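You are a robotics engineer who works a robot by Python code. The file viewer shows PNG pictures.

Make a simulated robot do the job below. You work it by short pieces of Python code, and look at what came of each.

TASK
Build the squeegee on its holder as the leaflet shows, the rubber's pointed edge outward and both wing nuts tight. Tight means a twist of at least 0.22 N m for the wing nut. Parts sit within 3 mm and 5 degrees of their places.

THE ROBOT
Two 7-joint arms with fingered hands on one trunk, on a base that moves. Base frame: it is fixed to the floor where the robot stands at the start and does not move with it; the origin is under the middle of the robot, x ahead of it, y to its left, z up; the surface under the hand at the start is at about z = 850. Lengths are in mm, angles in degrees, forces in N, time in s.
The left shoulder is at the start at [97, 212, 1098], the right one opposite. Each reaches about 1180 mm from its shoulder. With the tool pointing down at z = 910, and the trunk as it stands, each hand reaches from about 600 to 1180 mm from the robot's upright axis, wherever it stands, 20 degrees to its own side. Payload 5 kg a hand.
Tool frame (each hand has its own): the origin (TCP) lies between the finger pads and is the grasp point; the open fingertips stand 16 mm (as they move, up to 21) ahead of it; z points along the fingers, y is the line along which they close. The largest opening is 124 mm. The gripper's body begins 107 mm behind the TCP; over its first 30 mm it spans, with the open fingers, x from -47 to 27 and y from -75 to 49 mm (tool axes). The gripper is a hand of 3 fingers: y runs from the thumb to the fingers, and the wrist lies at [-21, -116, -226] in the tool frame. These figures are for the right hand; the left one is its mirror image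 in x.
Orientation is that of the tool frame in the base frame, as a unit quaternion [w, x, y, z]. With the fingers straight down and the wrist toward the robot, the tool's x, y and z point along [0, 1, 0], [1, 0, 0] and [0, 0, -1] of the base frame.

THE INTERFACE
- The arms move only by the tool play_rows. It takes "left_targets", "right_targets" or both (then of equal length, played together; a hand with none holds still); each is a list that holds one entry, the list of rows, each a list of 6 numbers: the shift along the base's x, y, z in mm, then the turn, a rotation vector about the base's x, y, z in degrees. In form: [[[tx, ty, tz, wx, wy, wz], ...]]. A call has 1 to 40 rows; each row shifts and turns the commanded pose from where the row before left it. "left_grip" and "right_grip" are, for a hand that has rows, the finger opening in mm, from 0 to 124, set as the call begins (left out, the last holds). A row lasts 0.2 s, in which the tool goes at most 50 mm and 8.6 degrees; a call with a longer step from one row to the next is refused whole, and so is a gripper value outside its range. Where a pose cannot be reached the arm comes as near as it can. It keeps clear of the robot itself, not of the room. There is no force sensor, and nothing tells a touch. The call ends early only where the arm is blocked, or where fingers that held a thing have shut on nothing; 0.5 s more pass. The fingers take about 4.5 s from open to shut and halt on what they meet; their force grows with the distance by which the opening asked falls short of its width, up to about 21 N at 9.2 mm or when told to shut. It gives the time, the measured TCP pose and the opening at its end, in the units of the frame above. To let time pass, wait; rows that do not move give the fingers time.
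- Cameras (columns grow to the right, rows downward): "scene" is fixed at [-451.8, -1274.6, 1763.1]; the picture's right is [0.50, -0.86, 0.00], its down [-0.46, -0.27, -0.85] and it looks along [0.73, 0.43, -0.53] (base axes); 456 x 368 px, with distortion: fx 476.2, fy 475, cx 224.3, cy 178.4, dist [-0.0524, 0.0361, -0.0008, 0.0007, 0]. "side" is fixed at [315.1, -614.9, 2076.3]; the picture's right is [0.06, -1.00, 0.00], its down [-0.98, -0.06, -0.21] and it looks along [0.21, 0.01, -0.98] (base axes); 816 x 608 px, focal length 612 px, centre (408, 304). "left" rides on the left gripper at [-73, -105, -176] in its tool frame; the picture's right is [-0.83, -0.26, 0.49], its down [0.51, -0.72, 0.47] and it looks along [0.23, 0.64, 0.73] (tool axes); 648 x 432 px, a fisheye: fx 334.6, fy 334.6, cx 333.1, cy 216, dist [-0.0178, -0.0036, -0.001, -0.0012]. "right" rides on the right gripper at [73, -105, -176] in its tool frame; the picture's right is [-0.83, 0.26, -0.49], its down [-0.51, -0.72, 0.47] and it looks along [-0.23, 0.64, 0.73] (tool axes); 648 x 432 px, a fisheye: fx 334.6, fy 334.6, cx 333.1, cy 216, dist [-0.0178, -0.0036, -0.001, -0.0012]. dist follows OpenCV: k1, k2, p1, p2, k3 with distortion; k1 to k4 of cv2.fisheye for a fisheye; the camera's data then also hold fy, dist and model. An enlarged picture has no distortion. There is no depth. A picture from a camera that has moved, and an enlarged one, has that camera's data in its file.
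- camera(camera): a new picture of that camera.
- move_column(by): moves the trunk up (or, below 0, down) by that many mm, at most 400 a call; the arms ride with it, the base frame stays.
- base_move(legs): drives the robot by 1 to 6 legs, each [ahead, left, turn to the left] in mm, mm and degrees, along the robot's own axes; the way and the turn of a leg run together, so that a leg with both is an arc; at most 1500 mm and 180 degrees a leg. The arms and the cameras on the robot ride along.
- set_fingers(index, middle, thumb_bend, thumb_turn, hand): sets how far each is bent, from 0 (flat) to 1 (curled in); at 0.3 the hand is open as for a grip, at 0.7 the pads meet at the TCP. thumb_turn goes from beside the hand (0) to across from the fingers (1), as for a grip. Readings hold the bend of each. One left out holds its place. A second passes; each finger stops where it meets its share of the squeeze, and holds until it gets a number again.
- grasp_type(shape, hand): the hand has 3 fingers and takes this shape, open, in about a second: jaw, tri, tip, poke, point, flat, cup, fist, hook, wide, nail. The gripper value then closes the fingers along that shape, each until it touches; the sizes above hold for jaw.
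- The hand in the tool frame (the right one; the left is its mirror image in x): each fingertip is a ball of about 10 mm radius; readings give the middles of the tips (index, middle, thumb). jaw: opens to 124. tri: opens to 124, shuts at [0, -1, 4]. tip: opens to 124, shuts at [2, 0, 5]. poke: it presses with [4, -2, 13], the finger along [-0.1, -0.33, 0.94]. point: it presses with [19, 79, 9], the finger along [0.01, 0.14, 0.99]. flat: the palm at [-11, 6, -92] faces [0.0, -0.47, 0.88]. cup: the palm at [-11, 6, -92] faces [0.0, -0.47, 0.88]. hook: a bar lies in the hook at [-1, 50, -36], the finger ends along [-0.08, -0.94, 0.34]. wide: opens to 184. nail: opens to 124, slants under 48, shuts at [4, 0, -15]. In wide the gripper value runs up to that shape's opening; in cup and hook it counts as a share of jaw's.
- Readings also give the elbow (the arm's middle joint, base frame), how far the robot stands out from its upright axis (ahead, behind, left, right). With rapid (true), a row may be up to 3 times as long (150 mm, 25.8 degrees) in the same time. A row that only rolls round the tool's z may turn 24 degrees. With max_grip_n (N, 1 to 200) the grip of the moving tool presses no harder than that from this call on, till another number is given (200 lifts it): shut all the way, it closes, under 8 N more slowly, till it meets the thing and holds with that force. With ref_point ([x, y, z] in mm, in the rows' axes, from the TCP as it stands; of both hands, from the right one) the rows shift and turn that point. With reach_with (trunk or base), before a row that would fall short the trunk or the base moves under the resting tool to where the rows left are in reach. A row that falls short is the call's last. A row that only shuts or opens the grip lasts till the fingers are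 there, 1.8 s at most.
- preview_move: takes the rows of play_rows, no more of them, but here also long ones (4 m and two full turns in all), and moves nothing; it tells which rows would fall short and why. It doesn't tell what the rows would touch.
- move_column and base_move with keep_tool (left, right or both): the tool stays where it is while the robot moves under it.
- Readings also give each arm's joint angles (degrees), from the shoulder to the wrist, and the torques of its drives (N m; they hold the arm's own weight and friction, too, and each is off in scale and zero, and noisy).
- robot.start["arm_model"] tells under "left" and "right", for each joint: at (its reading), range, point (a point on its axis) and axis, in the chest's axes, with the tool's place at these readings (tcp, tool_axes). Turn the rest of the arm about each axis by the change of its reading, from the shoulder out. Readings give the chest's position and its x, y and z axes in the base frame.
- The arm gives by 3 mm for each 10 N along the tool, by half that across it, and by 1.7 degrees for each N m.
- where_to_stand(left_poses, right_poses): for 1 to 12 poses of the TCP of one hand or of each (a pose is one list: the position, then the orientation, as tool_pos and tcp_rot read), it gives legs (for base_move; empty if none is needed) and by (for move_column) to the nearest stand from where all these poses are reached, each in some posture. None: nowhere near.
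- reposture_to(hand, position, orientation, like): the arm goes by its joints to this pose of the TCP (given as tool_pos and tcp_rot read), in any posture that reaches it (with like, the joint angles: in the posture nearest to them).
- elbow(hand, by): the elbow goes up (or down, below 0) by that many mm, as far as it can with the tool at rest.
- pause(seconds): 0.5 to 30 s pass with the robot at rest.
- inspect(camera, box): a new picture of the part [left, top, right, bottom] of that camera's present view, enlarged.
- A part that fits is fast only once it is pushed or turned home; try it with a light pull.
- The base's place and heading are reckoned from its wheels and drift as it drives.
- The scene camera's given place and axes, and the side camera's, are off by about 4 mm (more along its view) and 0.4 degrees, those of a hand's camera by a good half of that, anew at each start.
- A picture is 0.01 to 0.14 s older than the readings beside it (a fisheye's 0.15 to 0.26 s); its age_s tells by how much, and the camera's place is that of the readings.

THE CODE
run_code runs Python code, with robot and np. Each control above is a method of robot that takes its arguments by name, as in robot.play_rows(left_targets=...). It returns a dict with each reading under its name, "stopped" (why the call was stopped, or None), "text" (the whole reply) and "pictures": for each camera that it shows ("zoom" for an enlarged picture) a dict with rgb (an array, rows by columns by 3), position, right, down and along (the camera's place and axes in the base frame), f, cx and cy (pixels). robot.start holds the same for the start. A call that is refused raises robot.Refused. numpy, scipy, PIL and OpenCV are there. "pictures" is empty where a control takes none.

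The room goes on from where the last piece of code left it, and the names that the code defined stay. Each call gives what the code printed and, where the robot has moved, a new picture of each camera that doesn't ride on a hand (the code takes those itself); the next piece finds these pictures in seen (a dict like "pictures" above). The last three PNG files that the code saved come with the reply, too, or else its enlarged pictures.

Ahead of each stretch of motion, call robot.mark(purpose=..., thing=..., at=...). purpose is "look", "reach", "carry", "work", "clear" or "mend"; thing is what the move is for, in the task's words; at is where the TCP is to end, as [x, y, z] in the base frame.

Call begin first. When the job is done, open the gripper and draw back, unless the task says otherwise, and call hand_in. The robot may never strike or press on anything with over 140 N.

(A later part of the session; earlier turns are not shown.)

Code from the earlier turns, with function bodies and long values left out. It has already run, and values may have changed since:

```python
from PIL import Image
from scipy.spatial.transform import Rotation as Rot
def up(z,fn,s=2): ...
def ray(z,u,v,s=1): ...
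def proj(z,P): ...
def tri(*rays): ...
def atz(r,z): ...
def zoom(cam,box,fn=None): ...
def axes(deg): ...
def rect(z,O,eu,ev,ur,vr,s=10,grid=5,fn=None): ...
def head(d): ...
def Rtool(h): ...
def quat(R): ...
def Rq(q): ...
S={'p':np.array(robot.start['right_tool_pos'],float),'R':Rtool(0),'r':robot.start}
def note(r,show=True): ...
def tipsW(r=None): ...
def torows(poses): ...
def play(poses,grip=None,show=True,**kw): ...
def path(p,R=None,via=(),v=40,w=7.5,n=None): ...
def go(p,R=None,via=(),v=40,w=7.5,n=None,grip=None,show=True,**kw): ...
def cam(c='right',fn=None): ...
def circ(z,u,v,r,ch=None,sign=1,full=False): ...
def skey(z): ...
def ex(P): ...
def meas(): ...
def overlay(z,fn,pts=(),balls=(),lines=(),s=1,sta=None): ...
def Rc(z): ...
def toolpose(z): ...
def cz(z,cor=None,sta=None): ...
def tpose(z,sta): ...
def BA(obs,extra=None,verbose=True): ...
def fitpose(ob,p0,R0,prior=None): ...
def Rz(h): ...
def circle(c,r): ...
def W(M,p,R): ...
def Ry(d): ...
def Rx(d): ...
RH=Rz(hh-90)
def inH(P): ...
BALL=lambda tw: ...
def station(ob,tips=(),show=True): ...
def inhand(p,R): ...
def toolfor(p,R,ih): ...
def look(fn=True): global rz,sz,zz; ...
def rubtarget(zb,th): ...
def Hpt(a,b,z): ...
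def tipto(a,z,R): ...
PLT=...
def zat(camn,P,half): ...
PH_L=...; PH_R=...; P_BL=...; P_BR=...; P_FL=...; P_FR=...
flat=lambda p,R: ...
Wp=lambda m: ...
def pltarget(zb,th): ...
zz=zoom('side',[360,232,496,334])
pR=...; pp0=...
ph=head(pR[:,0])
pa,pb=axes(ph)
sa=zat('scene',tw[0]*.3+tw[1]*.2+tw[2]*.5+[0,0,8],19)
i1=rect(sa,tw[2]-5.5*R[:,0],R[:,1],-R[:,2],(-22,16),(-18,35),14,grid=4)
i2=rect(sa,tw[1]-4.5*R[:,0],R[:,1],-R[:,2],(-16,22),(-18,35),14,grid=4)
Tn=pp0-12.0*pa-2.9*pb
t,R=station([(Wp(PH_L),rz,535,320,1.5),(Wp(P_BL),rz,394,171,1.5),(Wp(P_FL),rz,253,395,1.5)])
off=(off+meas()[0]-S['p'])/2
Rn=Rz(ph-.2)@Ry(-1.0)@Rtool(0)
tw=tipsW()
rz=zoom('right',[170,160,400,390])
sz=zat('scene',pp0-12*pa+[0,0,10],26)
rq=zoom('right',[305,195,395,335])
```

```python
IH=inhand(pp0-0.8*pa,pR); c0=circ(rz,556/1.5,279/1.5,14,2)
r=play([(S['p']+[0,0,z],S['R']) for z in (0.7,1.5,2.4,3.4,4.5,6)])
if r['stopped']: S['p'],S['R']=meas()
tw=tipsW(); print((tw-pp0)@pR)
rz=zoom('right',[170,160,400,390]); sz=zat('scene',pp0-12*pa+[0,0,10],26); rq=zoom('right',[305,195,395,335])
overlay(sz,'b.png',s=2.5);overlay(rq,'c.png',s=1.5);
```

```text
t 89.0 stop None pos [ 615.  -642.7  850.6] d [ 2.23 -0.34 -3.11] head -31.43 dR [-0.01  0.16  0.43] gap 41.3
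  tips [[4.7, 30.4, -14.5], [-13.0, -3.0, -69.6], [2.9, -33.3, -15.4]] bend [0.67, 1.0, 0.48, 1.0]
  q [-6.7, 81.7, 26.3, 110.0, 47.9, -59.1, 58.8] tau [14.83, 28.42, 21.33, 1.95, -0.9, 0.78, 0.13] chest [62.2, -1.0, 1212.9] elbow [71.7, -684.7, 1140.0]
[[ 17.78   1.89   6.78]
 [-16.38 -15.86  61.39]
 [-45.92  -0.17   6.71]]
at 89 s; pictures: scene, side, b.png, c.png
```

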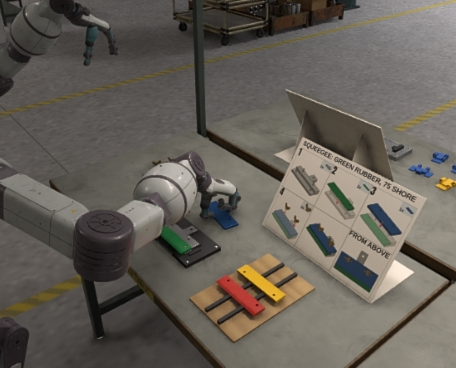

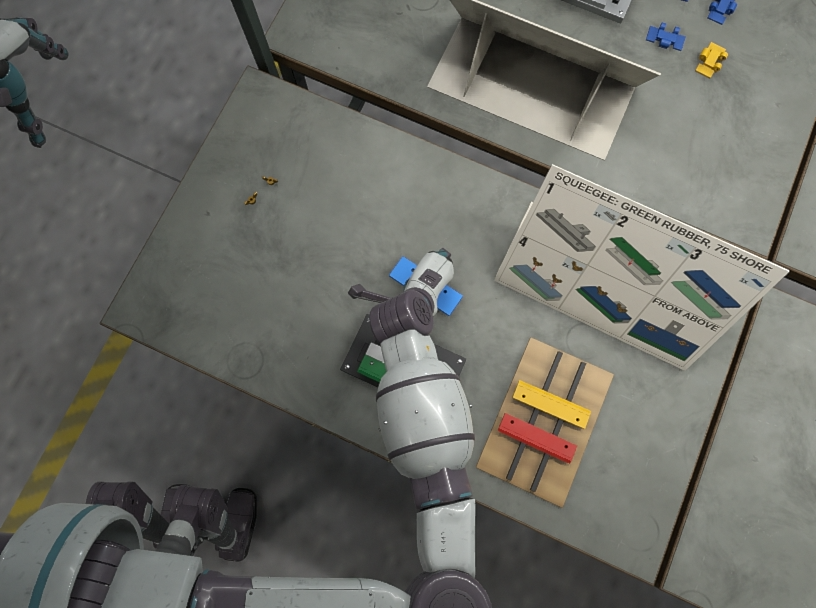

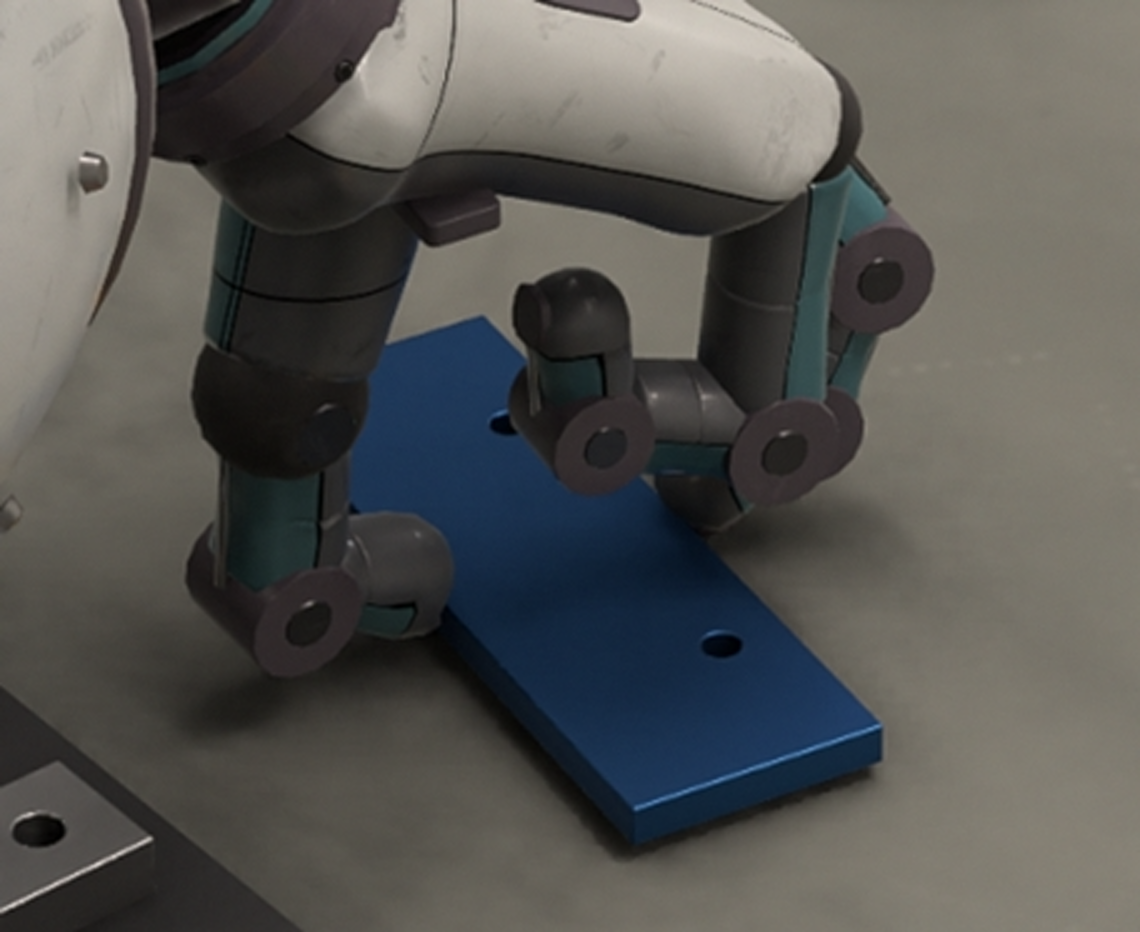

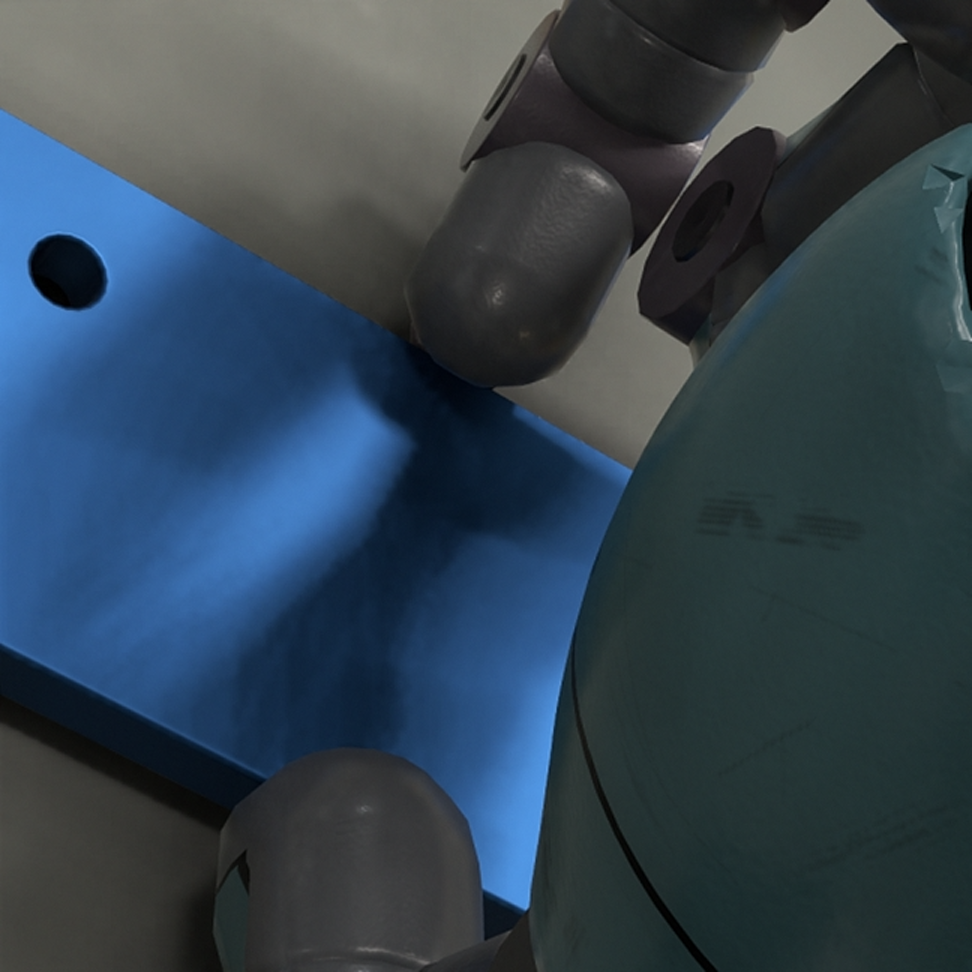

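```python
c1=circ(rq,68/1.5,272/1.5,25,2); s1=circ(sz,721/2.5,644/2.5,7,2)
note(robot.pause(seconds=1.0))
sz=zat('scene',pp0-12*pa+[0,0,10],26); rq=zoom('right',[305,195,395,335])
print(c1,circ(rq,*c1,25,2),s1,circ(sz,*s1,7,2))
overlay(sz,'b.png',s=2.5);overlay(rq,'c.png',s=1.5);
```

```text
t 90.0 stop None pos [ 615.  -642.8  850.6] d [ 2.23 -0.44 -3.11] head -31.43 dR [-0.01  0.16  0.43] gap 41.3
  tips [[4.7, 30.4, -14.5], [-13.0, -3.0, -69.6], [2.9, -33.3, -15.4]] bend [0.67, 1.0, 0.48, 1.0]
  q [-6.7, 81.7, 26.3, 110.0, 47.9, -59.1, 58.8] tau [14.41, 28.69, 21.79, 1.89, -1.03, 0.84, 0.14] chest [62.2, -1.1, 1212.9] elbow [71.7, -684.7, 1140.0]
(45.23712158203125, 181.58287048339844) (42.714351654052734, 184.04576110839844) (288.8087463378906, 258.4567565917969) (288.9437255859375, 258.233642578125)
at 90 s; pictures: scene, side, b.png, c.png
```

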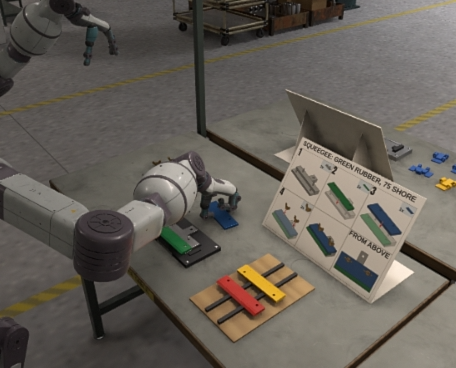

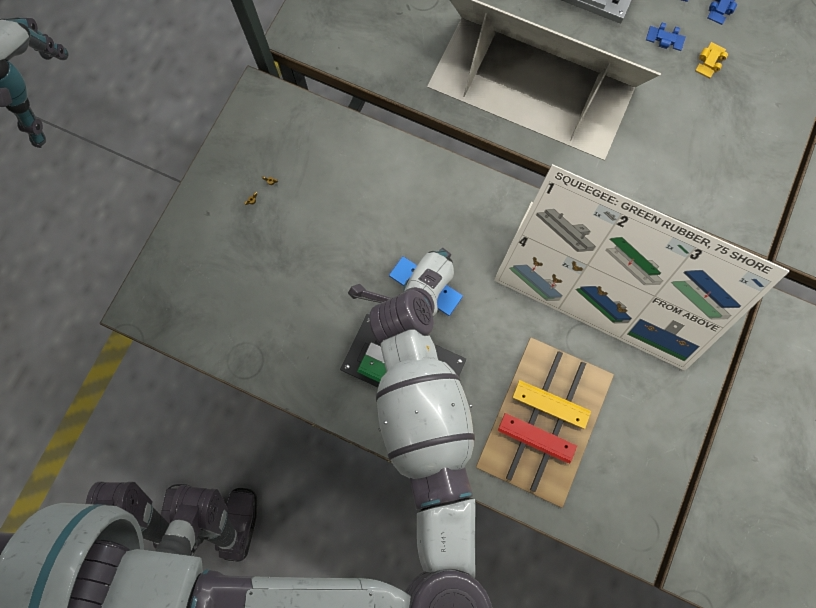

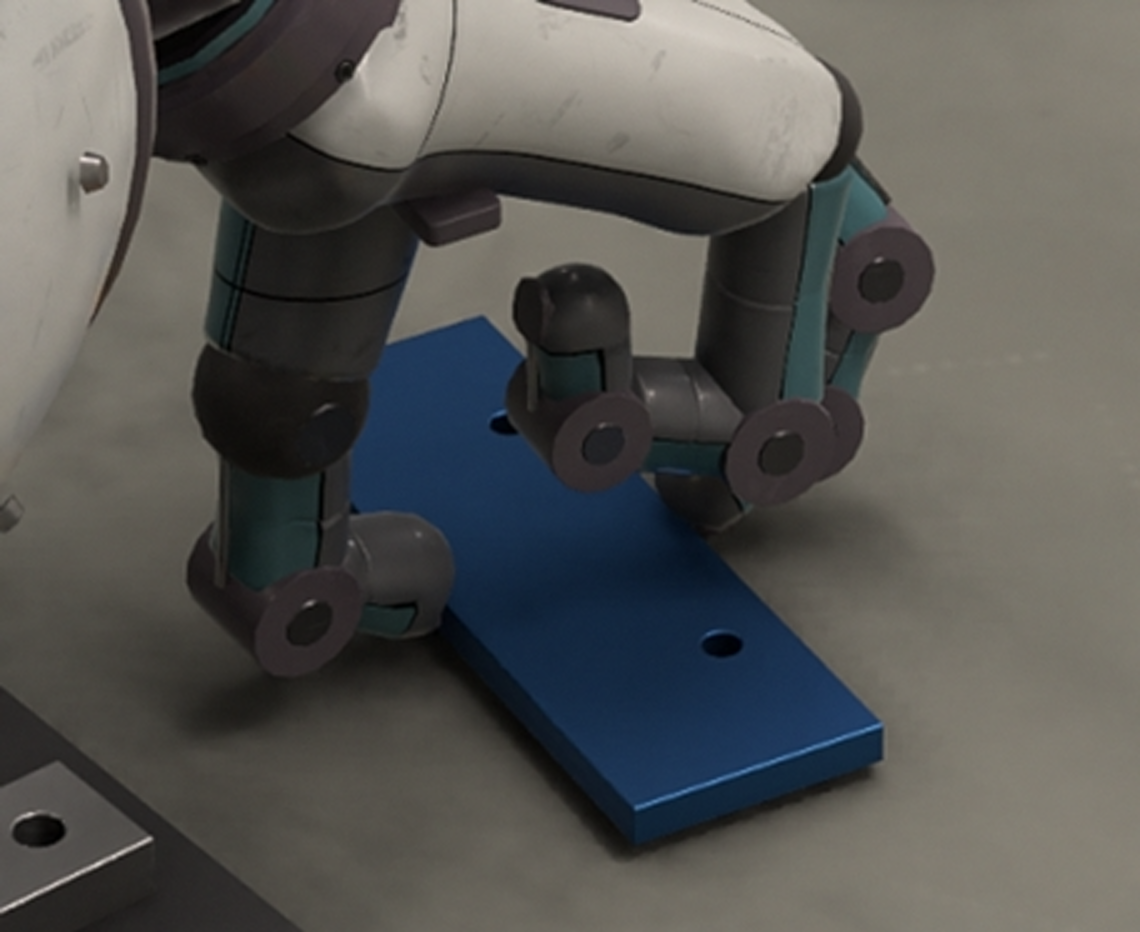

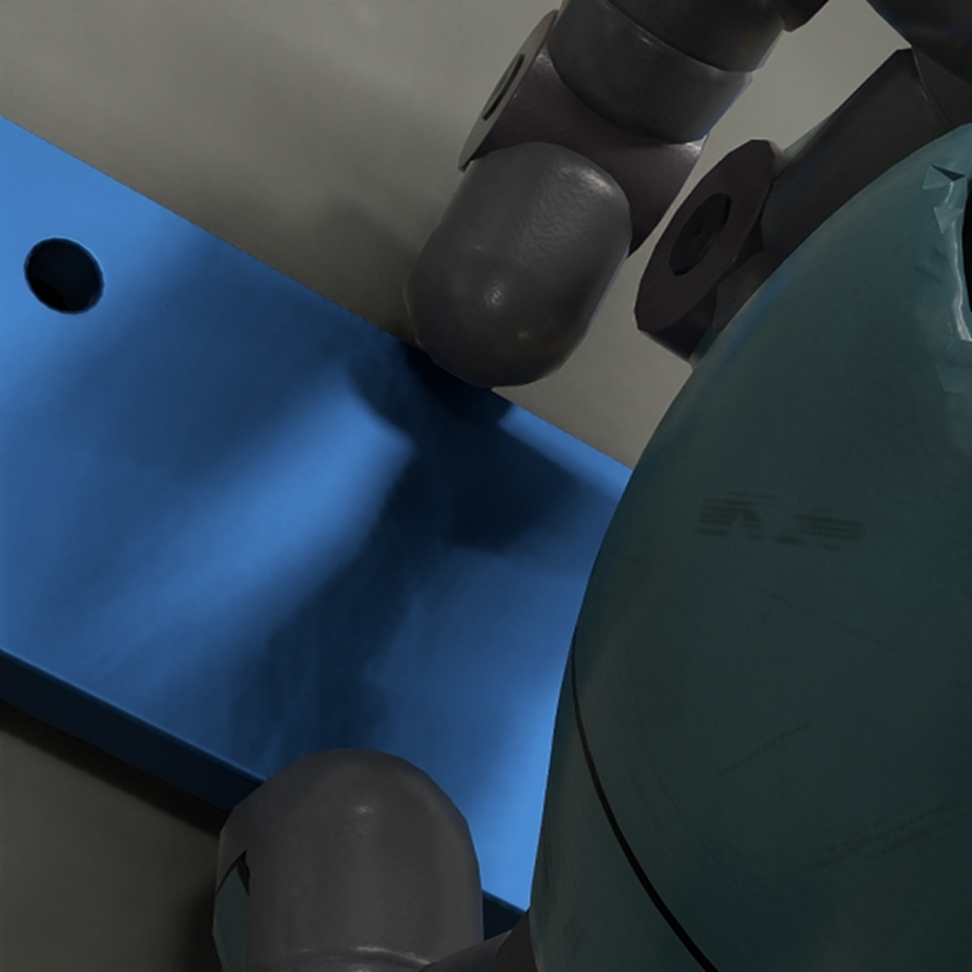

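```python
robot.mark(purpose='carry',thing='blue plate',at=[float(v) for v in Hpt(-12,-3,881)])
r=play([(S['p']+[0,0,z],S['R']) for z in (1.5,4,7,8.5,8.5)])
if r['stopped']: S['p'],S['R']=meas()
rz=zoom('right',[170,160,400,390]); sz=zat('scene',pp0-12*pa+[0,0,10],26); rq=zoom('right',[305,195,395,335]); zz=zoom('side',[360,232,496,334])
overlay(sz,'b.png',s=2.5);overlay(rq,'c.png',s=1.5);overlay(zz,'a.png');
```

```text
t 91.2 stop None pos [ 614.1 -643.3  860.1] d [ 1.33 -0.94 -2.11] head -31.43 dR [-0.01  0.16  0.43] gap 41.0
  tips [[4.7, 30.4, -14.5], [-13.0, -3.0, -69.6], [2.9, -33.3, -15.4]] bend [0.67, 1.0, 0.48, 1.0]
  q [-7.8, 81.6, 28.1, 110.2, 48.6, -59.8, 58.3] tau [14.67, 27.07, 23.6, 2.73, -0.76, 0.84, 0.25] chest [62.1, -1.2, 1213.3] elbow [70.3, -689.5, 1141.1]
at 91 s; pictures: scene, side, b.png, c.png, a.png
```

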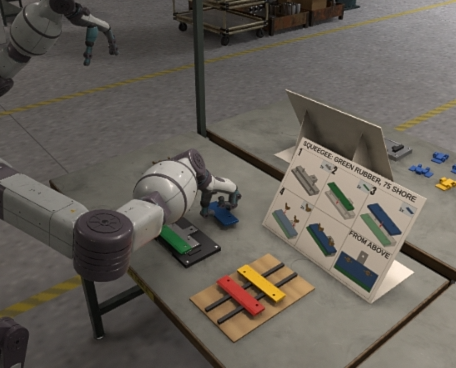

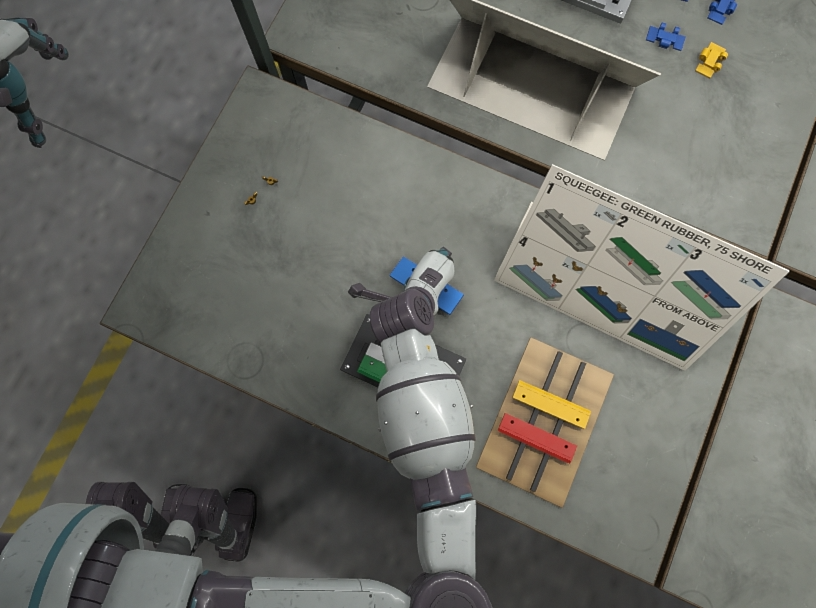

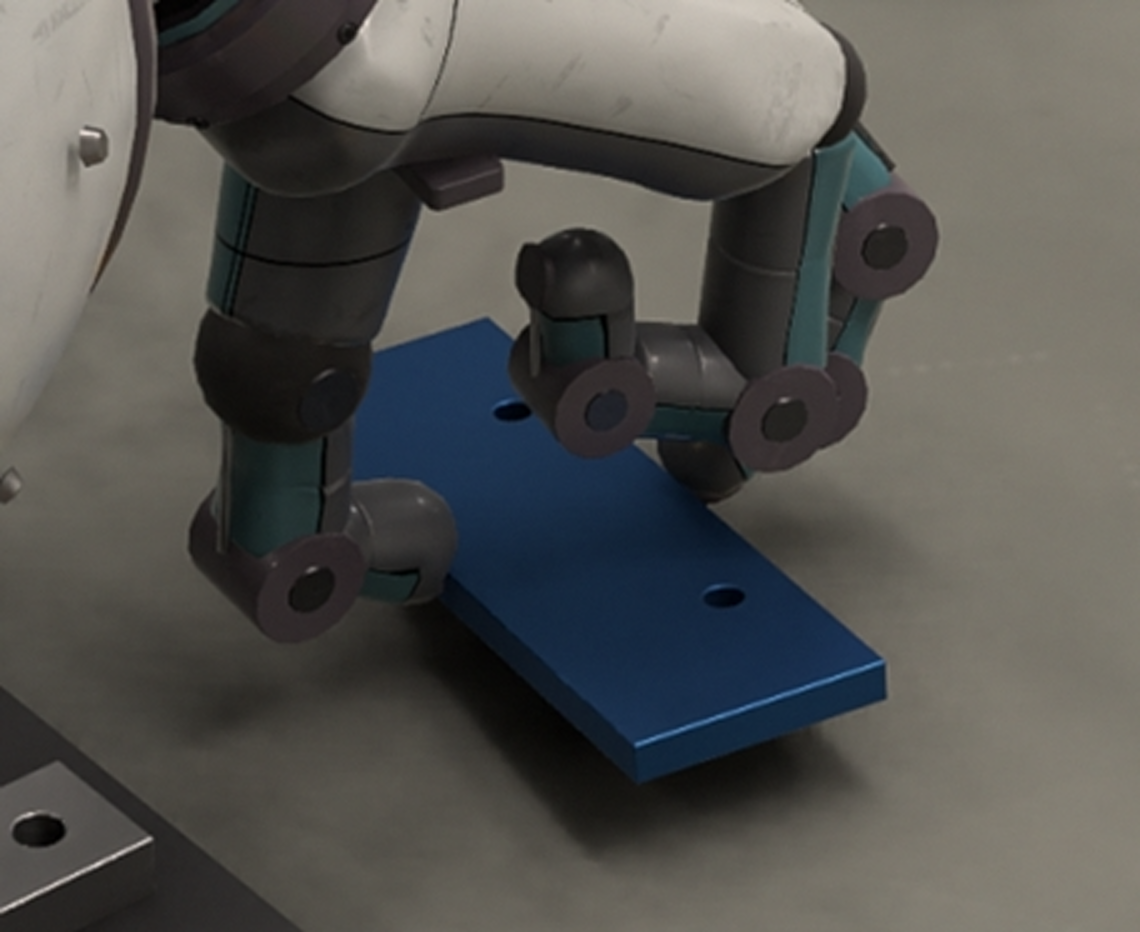

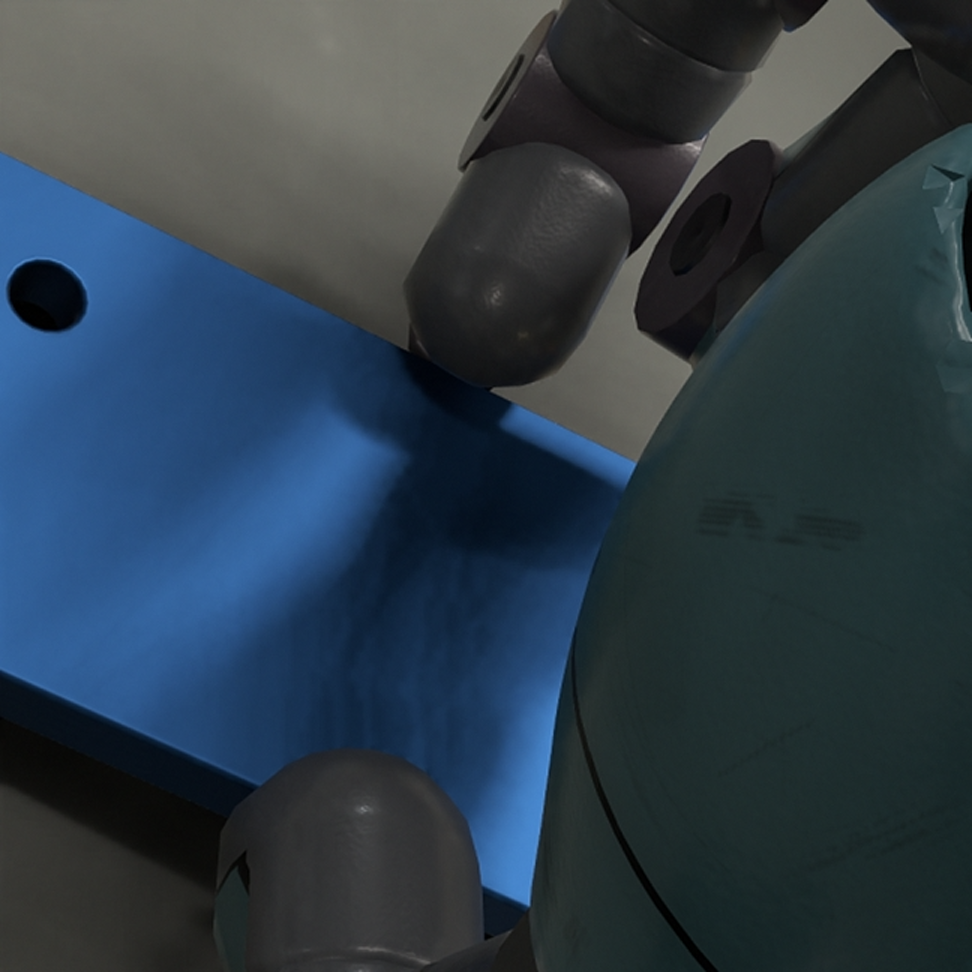

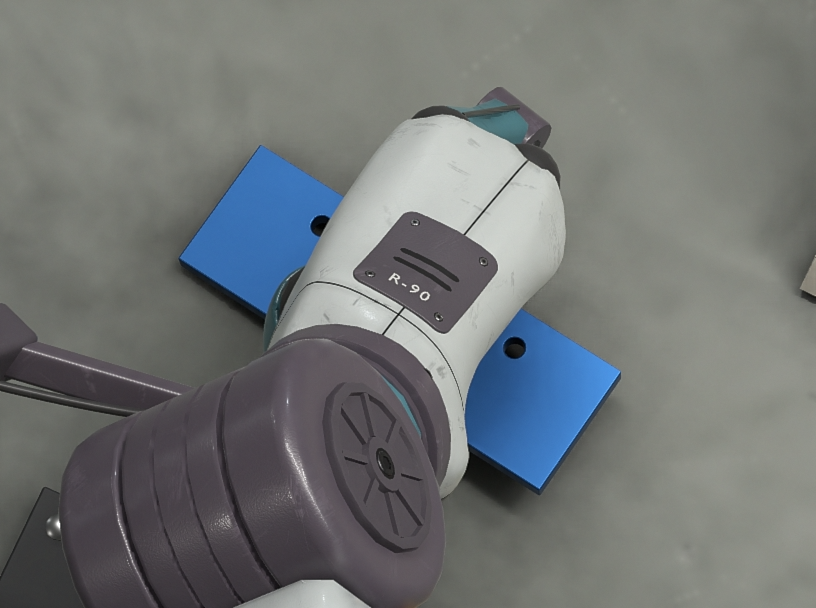

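```python
p2,R2=fitpose([(PH_R,zz,*circ(zz,514,348,11,2),1),(P_BL,zz,261,145,1),(P_FL,zz,179,258,1),(P_BR,zz,621,372,1),(P_FR,zz,539,489,1),(PH_R,sz,724,595,2.5),(PH_L,sz,512,411,2.5),(P_FR,sz,637,746,2.5),(P_BL,sz,488,317,2.5)],pp0,pR)
print(inH(p2),Rot.from_matrix(RH.T@R2).as_euler('ZXY',degrees=True))
cen=p2+R2@[-12.3,0,-7.6]; print(inH(cen))
dR=Rz(-21.06-head(R2[:,0])); cl=S['R'].T@(cen-S['p']); R=dR@S['R']
T=Hpt(51,141,864.7)-R@cl
robot.mark(purpose='mend',thing='blue plate',at=[float(v) for v in T-[0,0,4]])
pp=path(T,R,via=[Hpt(150,150,865)-R@cl],v=18)
for p,Q in pp: print(inH(p+Q@cl)[0])
r=play(pp+[pp[-1]])
if r['stopped']: S['p'],S['R']=meas()
cen=Hpt(51,141,864.7)
rz=zoom('right',[170,160,400,390]); sz=zat('scene',cen+[0,0,10],32); zz=zat('side',cen,55)
overlay(sz,'b.png',s=2.5);overlay(rz,'c.png',s=1.5);overlay(zz,'a.png');
```

```text
fit res mm [ 0.03 -0.22  0.05 -0.02  0.13 -0.05  0.04 -0.12  0.22  0.09 -0.12  0.14  0.13 -0.18 -0.32  0.02 -0.25  0.14]
[[179.48  23.03 867.05]] [-10.13  -6.29   0.1 ]
[[167.22  24.38 859.52]]
[166.61  28.64 859.7 ]
[164.41  41.38 860.26]
[160.5   58.17 861.  ]
[155.21  74.57 861.72]
[148.24  90.34 862.41]
[139.22 105.03 863.06]
[127.89 118.01 863.63]
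[114.23 128.52 864.1 ]
[ 98.69 135.95 864.44]
[ 81.97 140.18 864.64]
[ 64.79 141.57 864.71]
[ 54.44 141.27 864.71]
[ 51.  141.  864.7]
t 94.2 stop None pos [ 548.2 -493.5  865.1] d [ 1.6  -1.1  -2.29] head -21.76 dR [-0.07 -0.06 -0.04] gap 41.0
  tips [[4.7, 30.4, -14.5], [-13.1, -3.4, -71.2], [3.3, -32.1, -16.1]] bend [0.66, 1.0, 0.49, 1.0]
  q [-10.3, 76.0, 30.0, 131.0, 41.8, -68.0, 61.8] tau [11.51, 24.55, 18.1, 3.43, -1.12, 0.89, 0.26] chest [62.2, -1.0, 1213.0] elbow [38.8, -680.7, 1109.2]
at 94 s; pictures: scene, side, b.png, c.png, a.png
```

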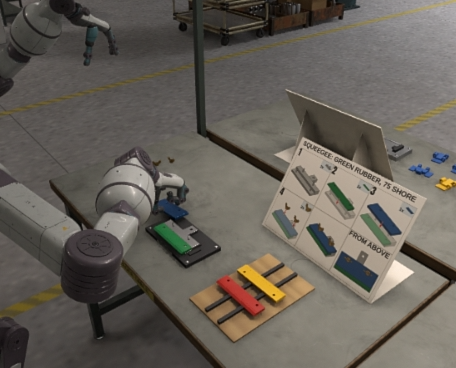

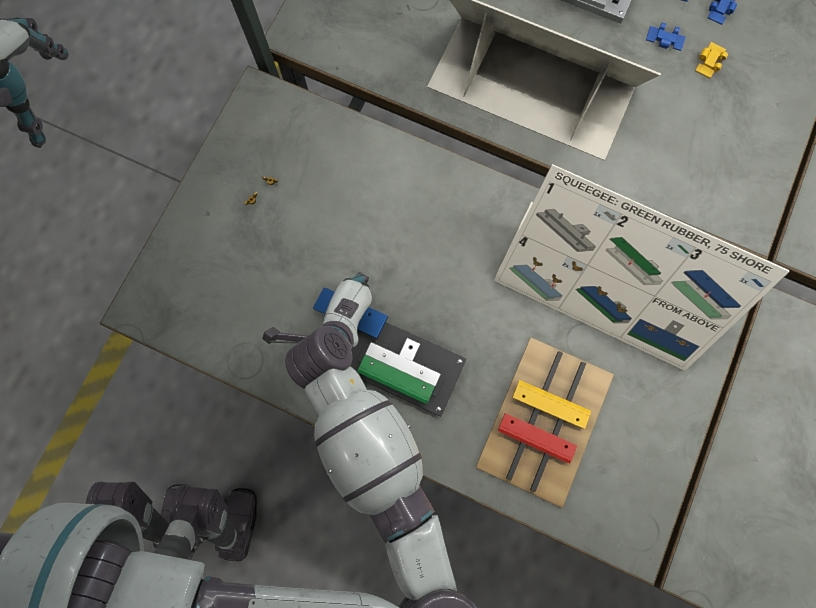

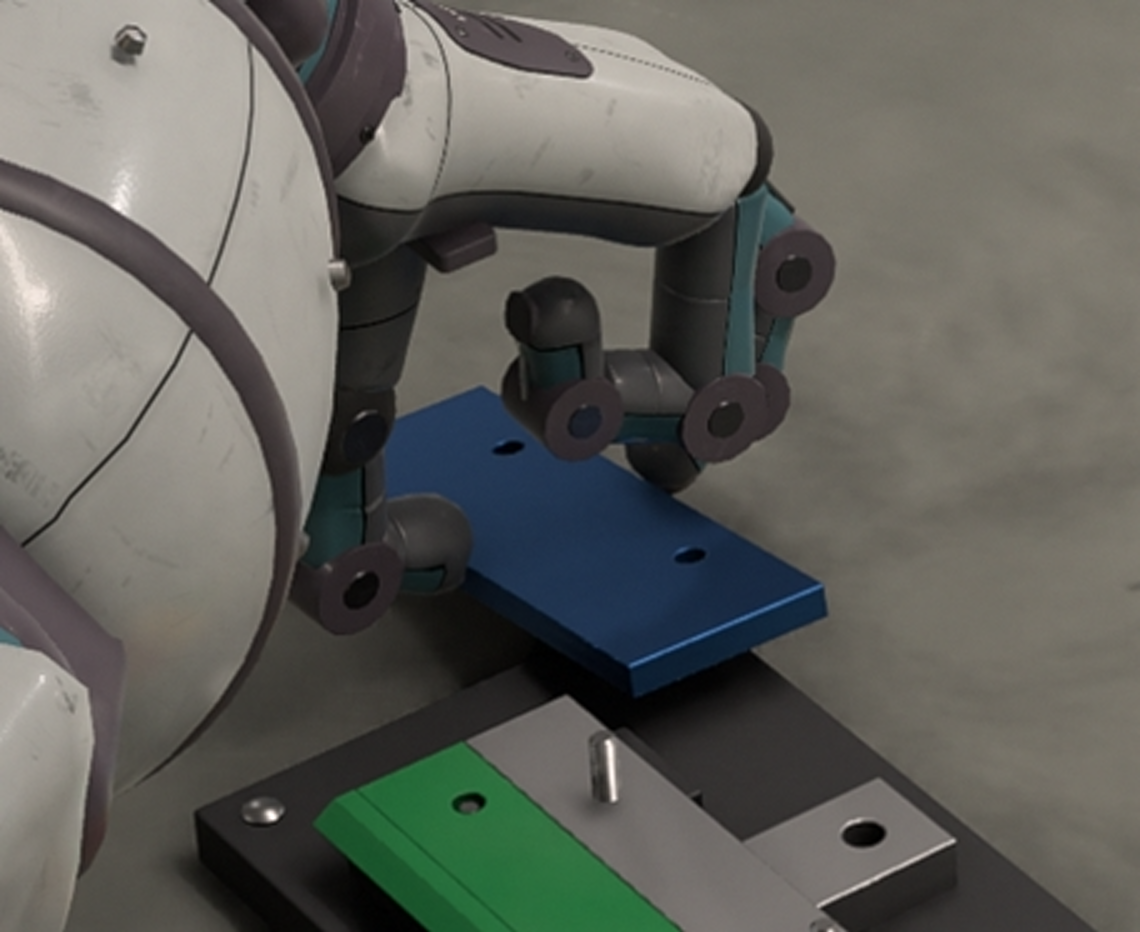

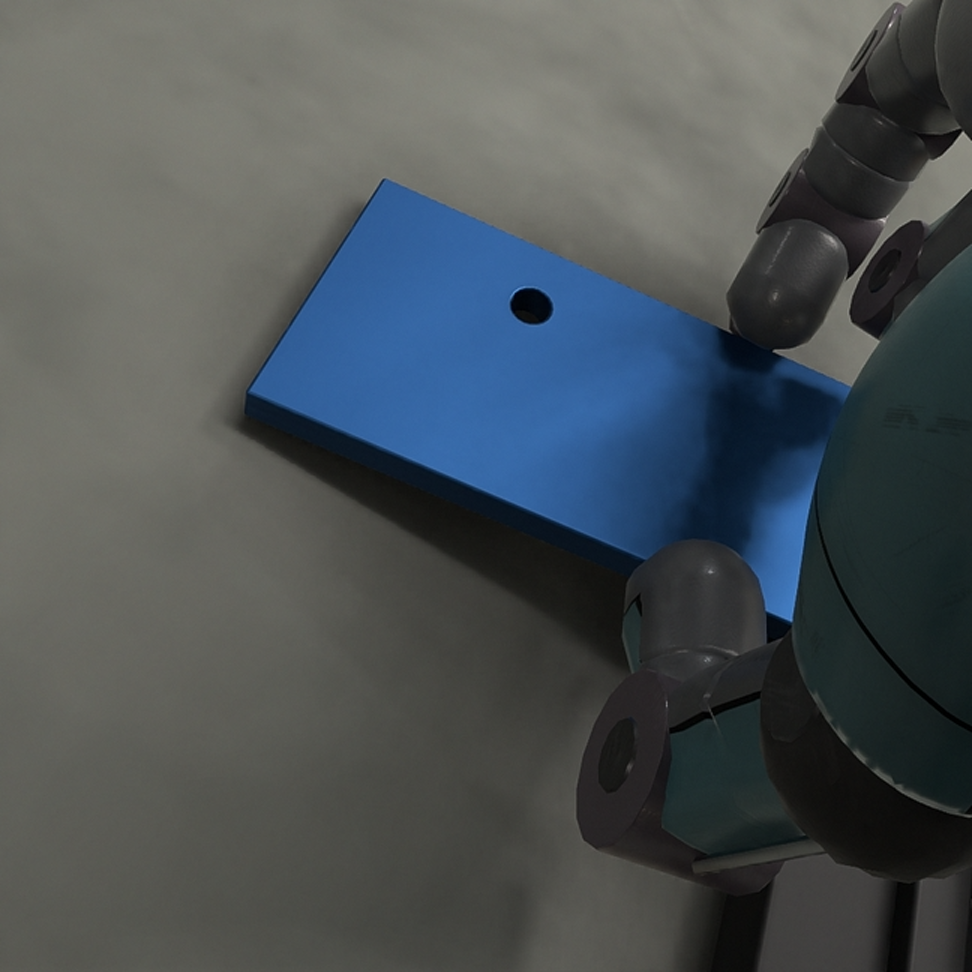

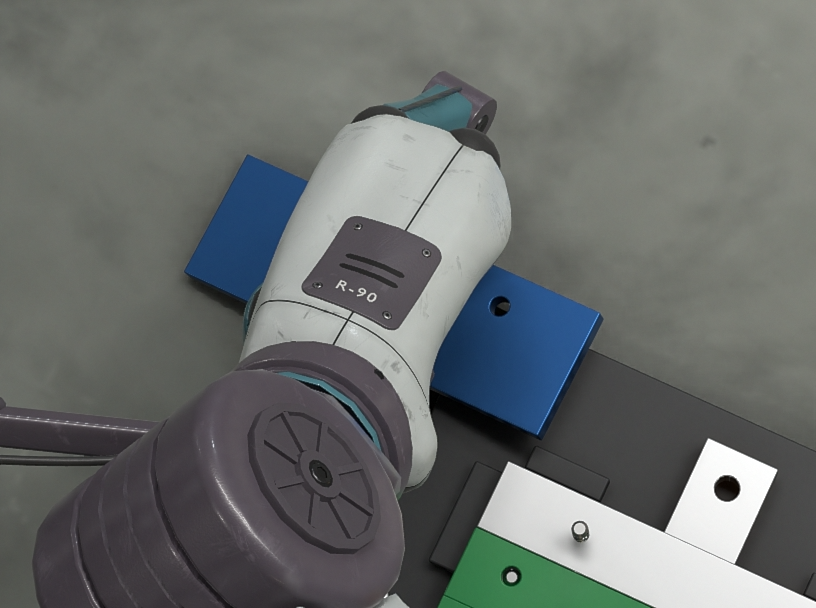

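```python
play([(S['p']+[0,0,-2.5],S['R']),(S['p']+[0,0,-4.2],S['R'])],show=False)
play([(S['p'],S['R'])]*2+[(S['p']+[0,0,z],S['R']) for z in (8,22,30)],grip=70,max_grip_n=200)
note(robot.grasp_type(shape='jaw',hand='right'))
rz=zoom('right',[170,160,400,390]); sz=zat('scene',cen+[0,0,10],32); zz=zat('side',cen,55)
overlay(sz,'b.png',s=2.5);overlay(rz,'c.png',s=1.5);overlay(zz,'a.png');
```

```text
t 97.6 stop None pos [ 548.6 -492.7  891.1] d [ 2.   -0.3  -2.09] head -21.76 dR [ 0.03  0.   -0.04] gap 70.3
  tips [[0.7, 45.7, 3.7], [-13.0, -3.7, -56.6], [-0.2, -45.5, 1.6]] bend [0.48, 0.93, 0.5, 1.0]
  q [-9.2, 75.6, 32.9, 131.8, 44.8, -71.0, 59.8] tau [10.76, 23.29, 18.75, 3.2, -0.84, 0.67, 0.16] chest [62.0, -1.1, 1213.0] elbow [37.3, -679.6, 1106.0]
t 98.5 stop None pos [ 548.6 -492.6  891. ] d [ 2.   -0.2  -2.19] head -21.76 dR [ 0.03  0.   -0.04] gap 113.4
  tips [[7.7, 70.0, 4.0], [-16.2, 62.8, 5.6], [0.4, -69.7, 3.3]] bend [0.3, 0.36, 0.34, 0.98]
  q [-9.2, 75.7, 32.9, 131.8, 44.8, -71.0, 59.8] tau [9.44, 23.53, 17.87, 3.7, -1.13, 0.89, 0.09] chest [62.1, -1.0, 1213.0] elbow [37.3, -679.6, 1106.0]
at 99 s; pictures: scene, side, b.png, c.png, a.png
```

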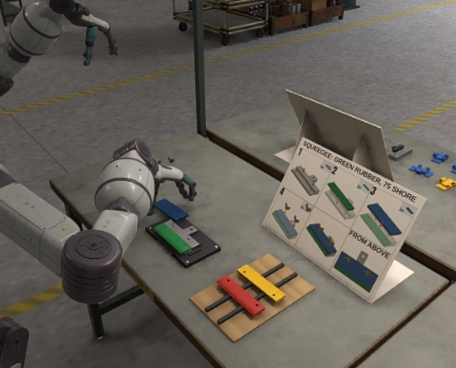

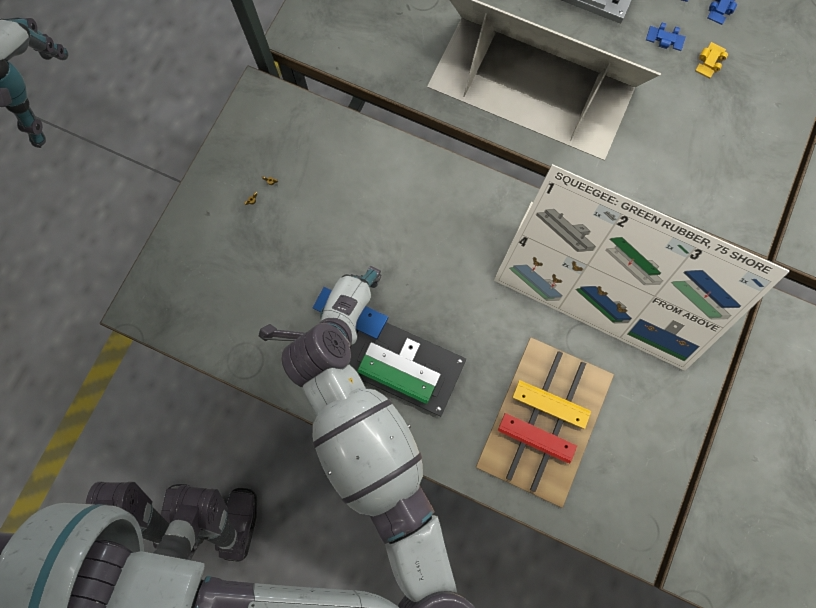

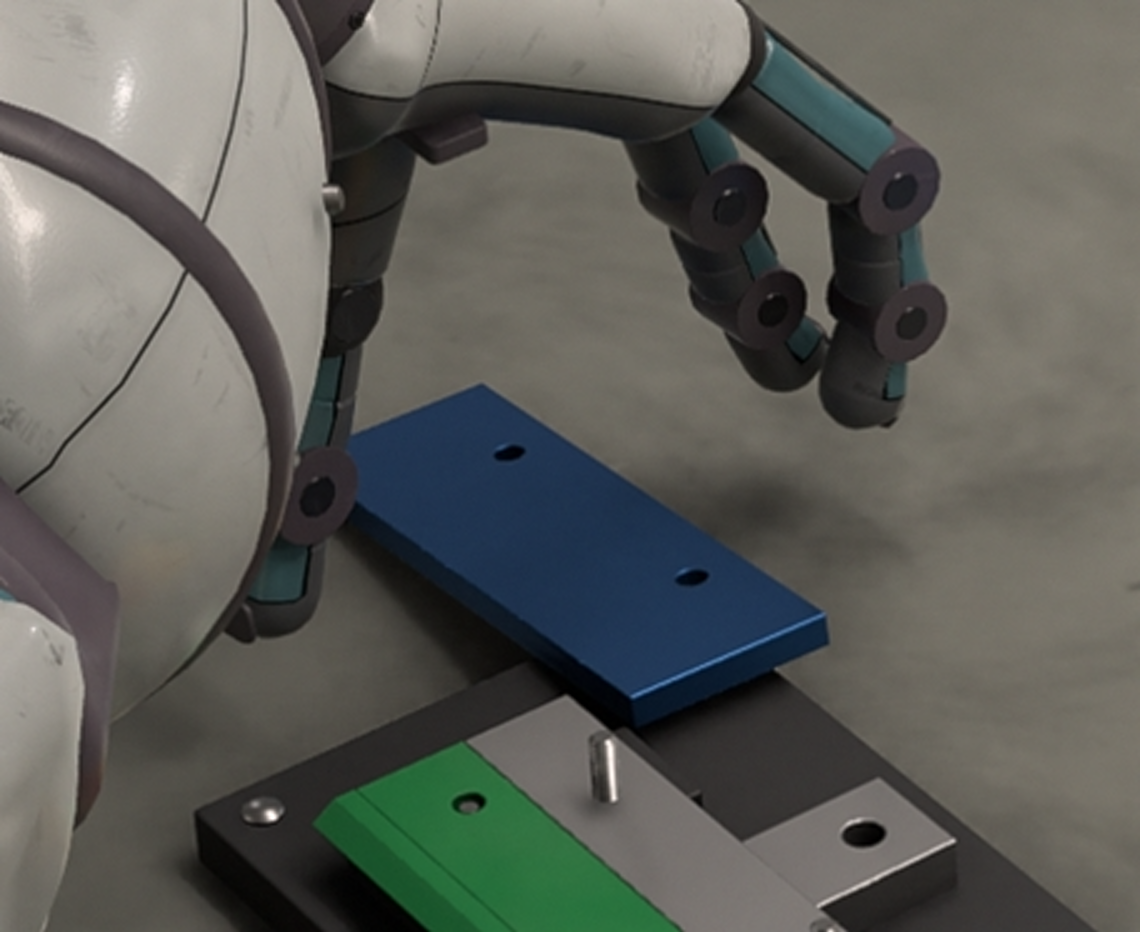

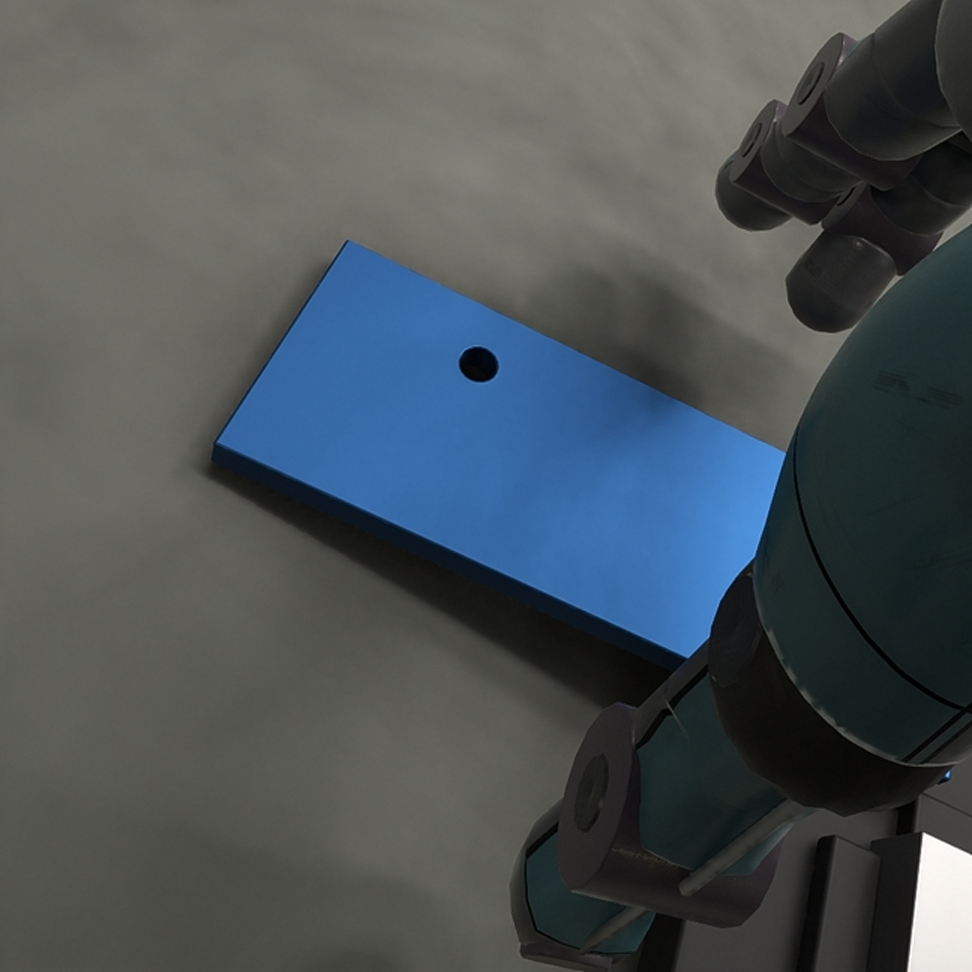

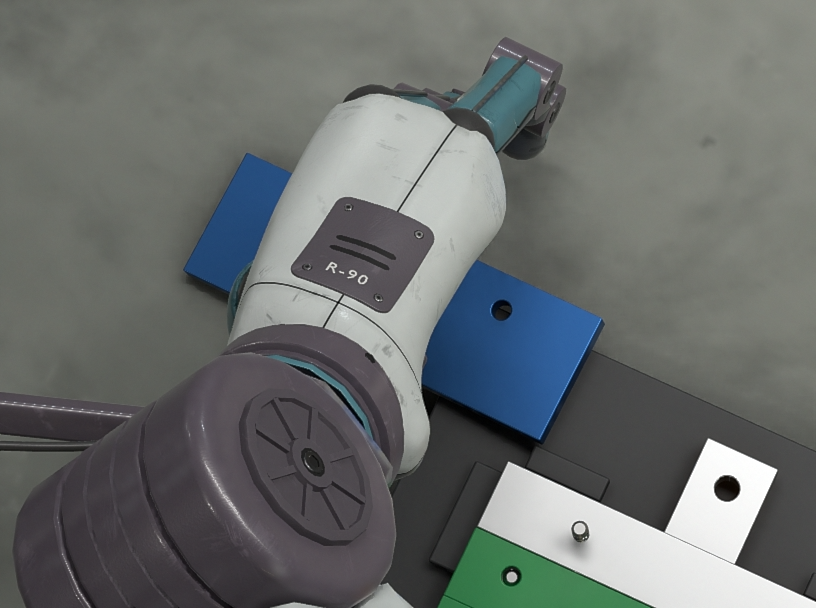

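```python
p2,R2=fitpose([(PH_R,zz,*circ(zz,502,309,11,2),1),(P_BL,zz,247,152,1),(P_FL,zz,183,270,1),(P_BR,zz,603,319,1),(P_FR,zz,540,441,1),(PH_R,sz,692,577,2.5),(PH_L,sz,510,452,2.5),(P_FR,sz,634,699,2.5),(P_BL,sz,483,384,2.5),(P_BR,sz,826,614,2.5)],cen+[12,-4,5],RH)
print(inH(p2),Rot.from_matrix(RH.T@R2).as_euler('ZXY',degrees=True)); pp0,pR=p2,R2
t,R=station([(Wp(PH_L),rz,479,364,1.5),(Wp(P_BL),rz,348,240,1.5),(Wp(P_FL),rz,217,442,1.5)]); off=t-S['p']
off=off*.5+np.array([1.7,-.5,-2.0])*.5
Rg=pR@Ry(-1.0)@Rtool(0); Tg=Wp([-12.2,2.5,-4.3])-Rg@np.array([0,-1.2,3.9])
play(path(Tg-off,Rg,n=10)+[(Tg-off,Rg)]*2,grip=56)
print((tipsW()-pp0)@pR,tipsW()[:,2])
play([(S['p'],S['R'])]*4,grip=0,max_grip_n=12)
tw=tipsW();print((tw-pp0)@pR)
rz=zoom('right',[170,160,400,390]); sz=zat('scene',cen+[0,0,10],32)
overlay(sz,'b.png',lines=W(PLT,pp0,pR),balls=BALL(tw),s=2.5);overlay(rz,'c.png',s=1.5);
```

```text
fit res mm [ 0.05 -0.15  0.23  0.29  0.47 -0.07 -0.23 -0.07 -0.01 -0.29  0.09 -0.03 -0.07 -0.05 -0.35  0.03 -0.23 -0.19 -0.02  0.21]
[[ 63.4  140.71 868.63]] [-2.   -7.43 -0.54]
station [ 0.03  1.23  0.21  0.   -0.01  0.01] res [ 0.05 -0.14  0.08  0.   -0.2   0.11] 
 true-cmd [ 1.26 -0.23 -1.17] [ 0.07 -0.05 -0.09]
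t 101.2 stop None pos [ 551.6 -488.6  868.6] d [ 0.89 -0.85 -0.81] head -22.71 dR [ 0.03 -0.05  0.15] gap 56.0
  tips [[9.2, 37.4, 4.9], [-16.0, 37.8, 4.5], [-0.3, -39.5, 2.5]] bend [0.52, 0.52, 0.52, 1.0]
  q [-9.6, 85.2, 25.0, 132.0, 38.4, -72.5, 69.6] tau [13.79, 22.29, 18.62, 2.47, -1.14, 0.34, 0.29] chest [61.9, -1.1, 1213.0] elbow [88.2, -691.0, 1163.4]
[[ 26.04  11.02  -3.9 ]
 [ 26.5  -14.18  -3.51]
 [-50.87   1.33  -2.92]] [863.58 867.23 865.08]
t 103.1 stop None pos [ 552.  -488.6  868.5] d [ 1.29 -0.85 -0.91] head -22.69 dR [-0.26 -0.24  0.16] gap 45.9
  tips [[9.2, 32.4, 4.2], [-16.3, 31.3, 4.6], [-0.1, -34.1, 3.7]] bend [0.56, 0.56, 0.55, 1.0]
  q [-9.7, 85.3, 24.8, 132.1, 37.8, -72.6, 70.0] tau [12.04, 23.45, 18.26, 2.33, -1.19, 0.26, 0.3] chest [62.0, -1.0, 1213.0] elbow [88.3, -689.6, 1164.4]
[[ 21.42  11.15  -3.24]
 [ 20.38 -14.35  -3.61]
 [-45.06   1.71  -4.28]]
at 103 s; pictures: scene, side, b.png, c.png
```

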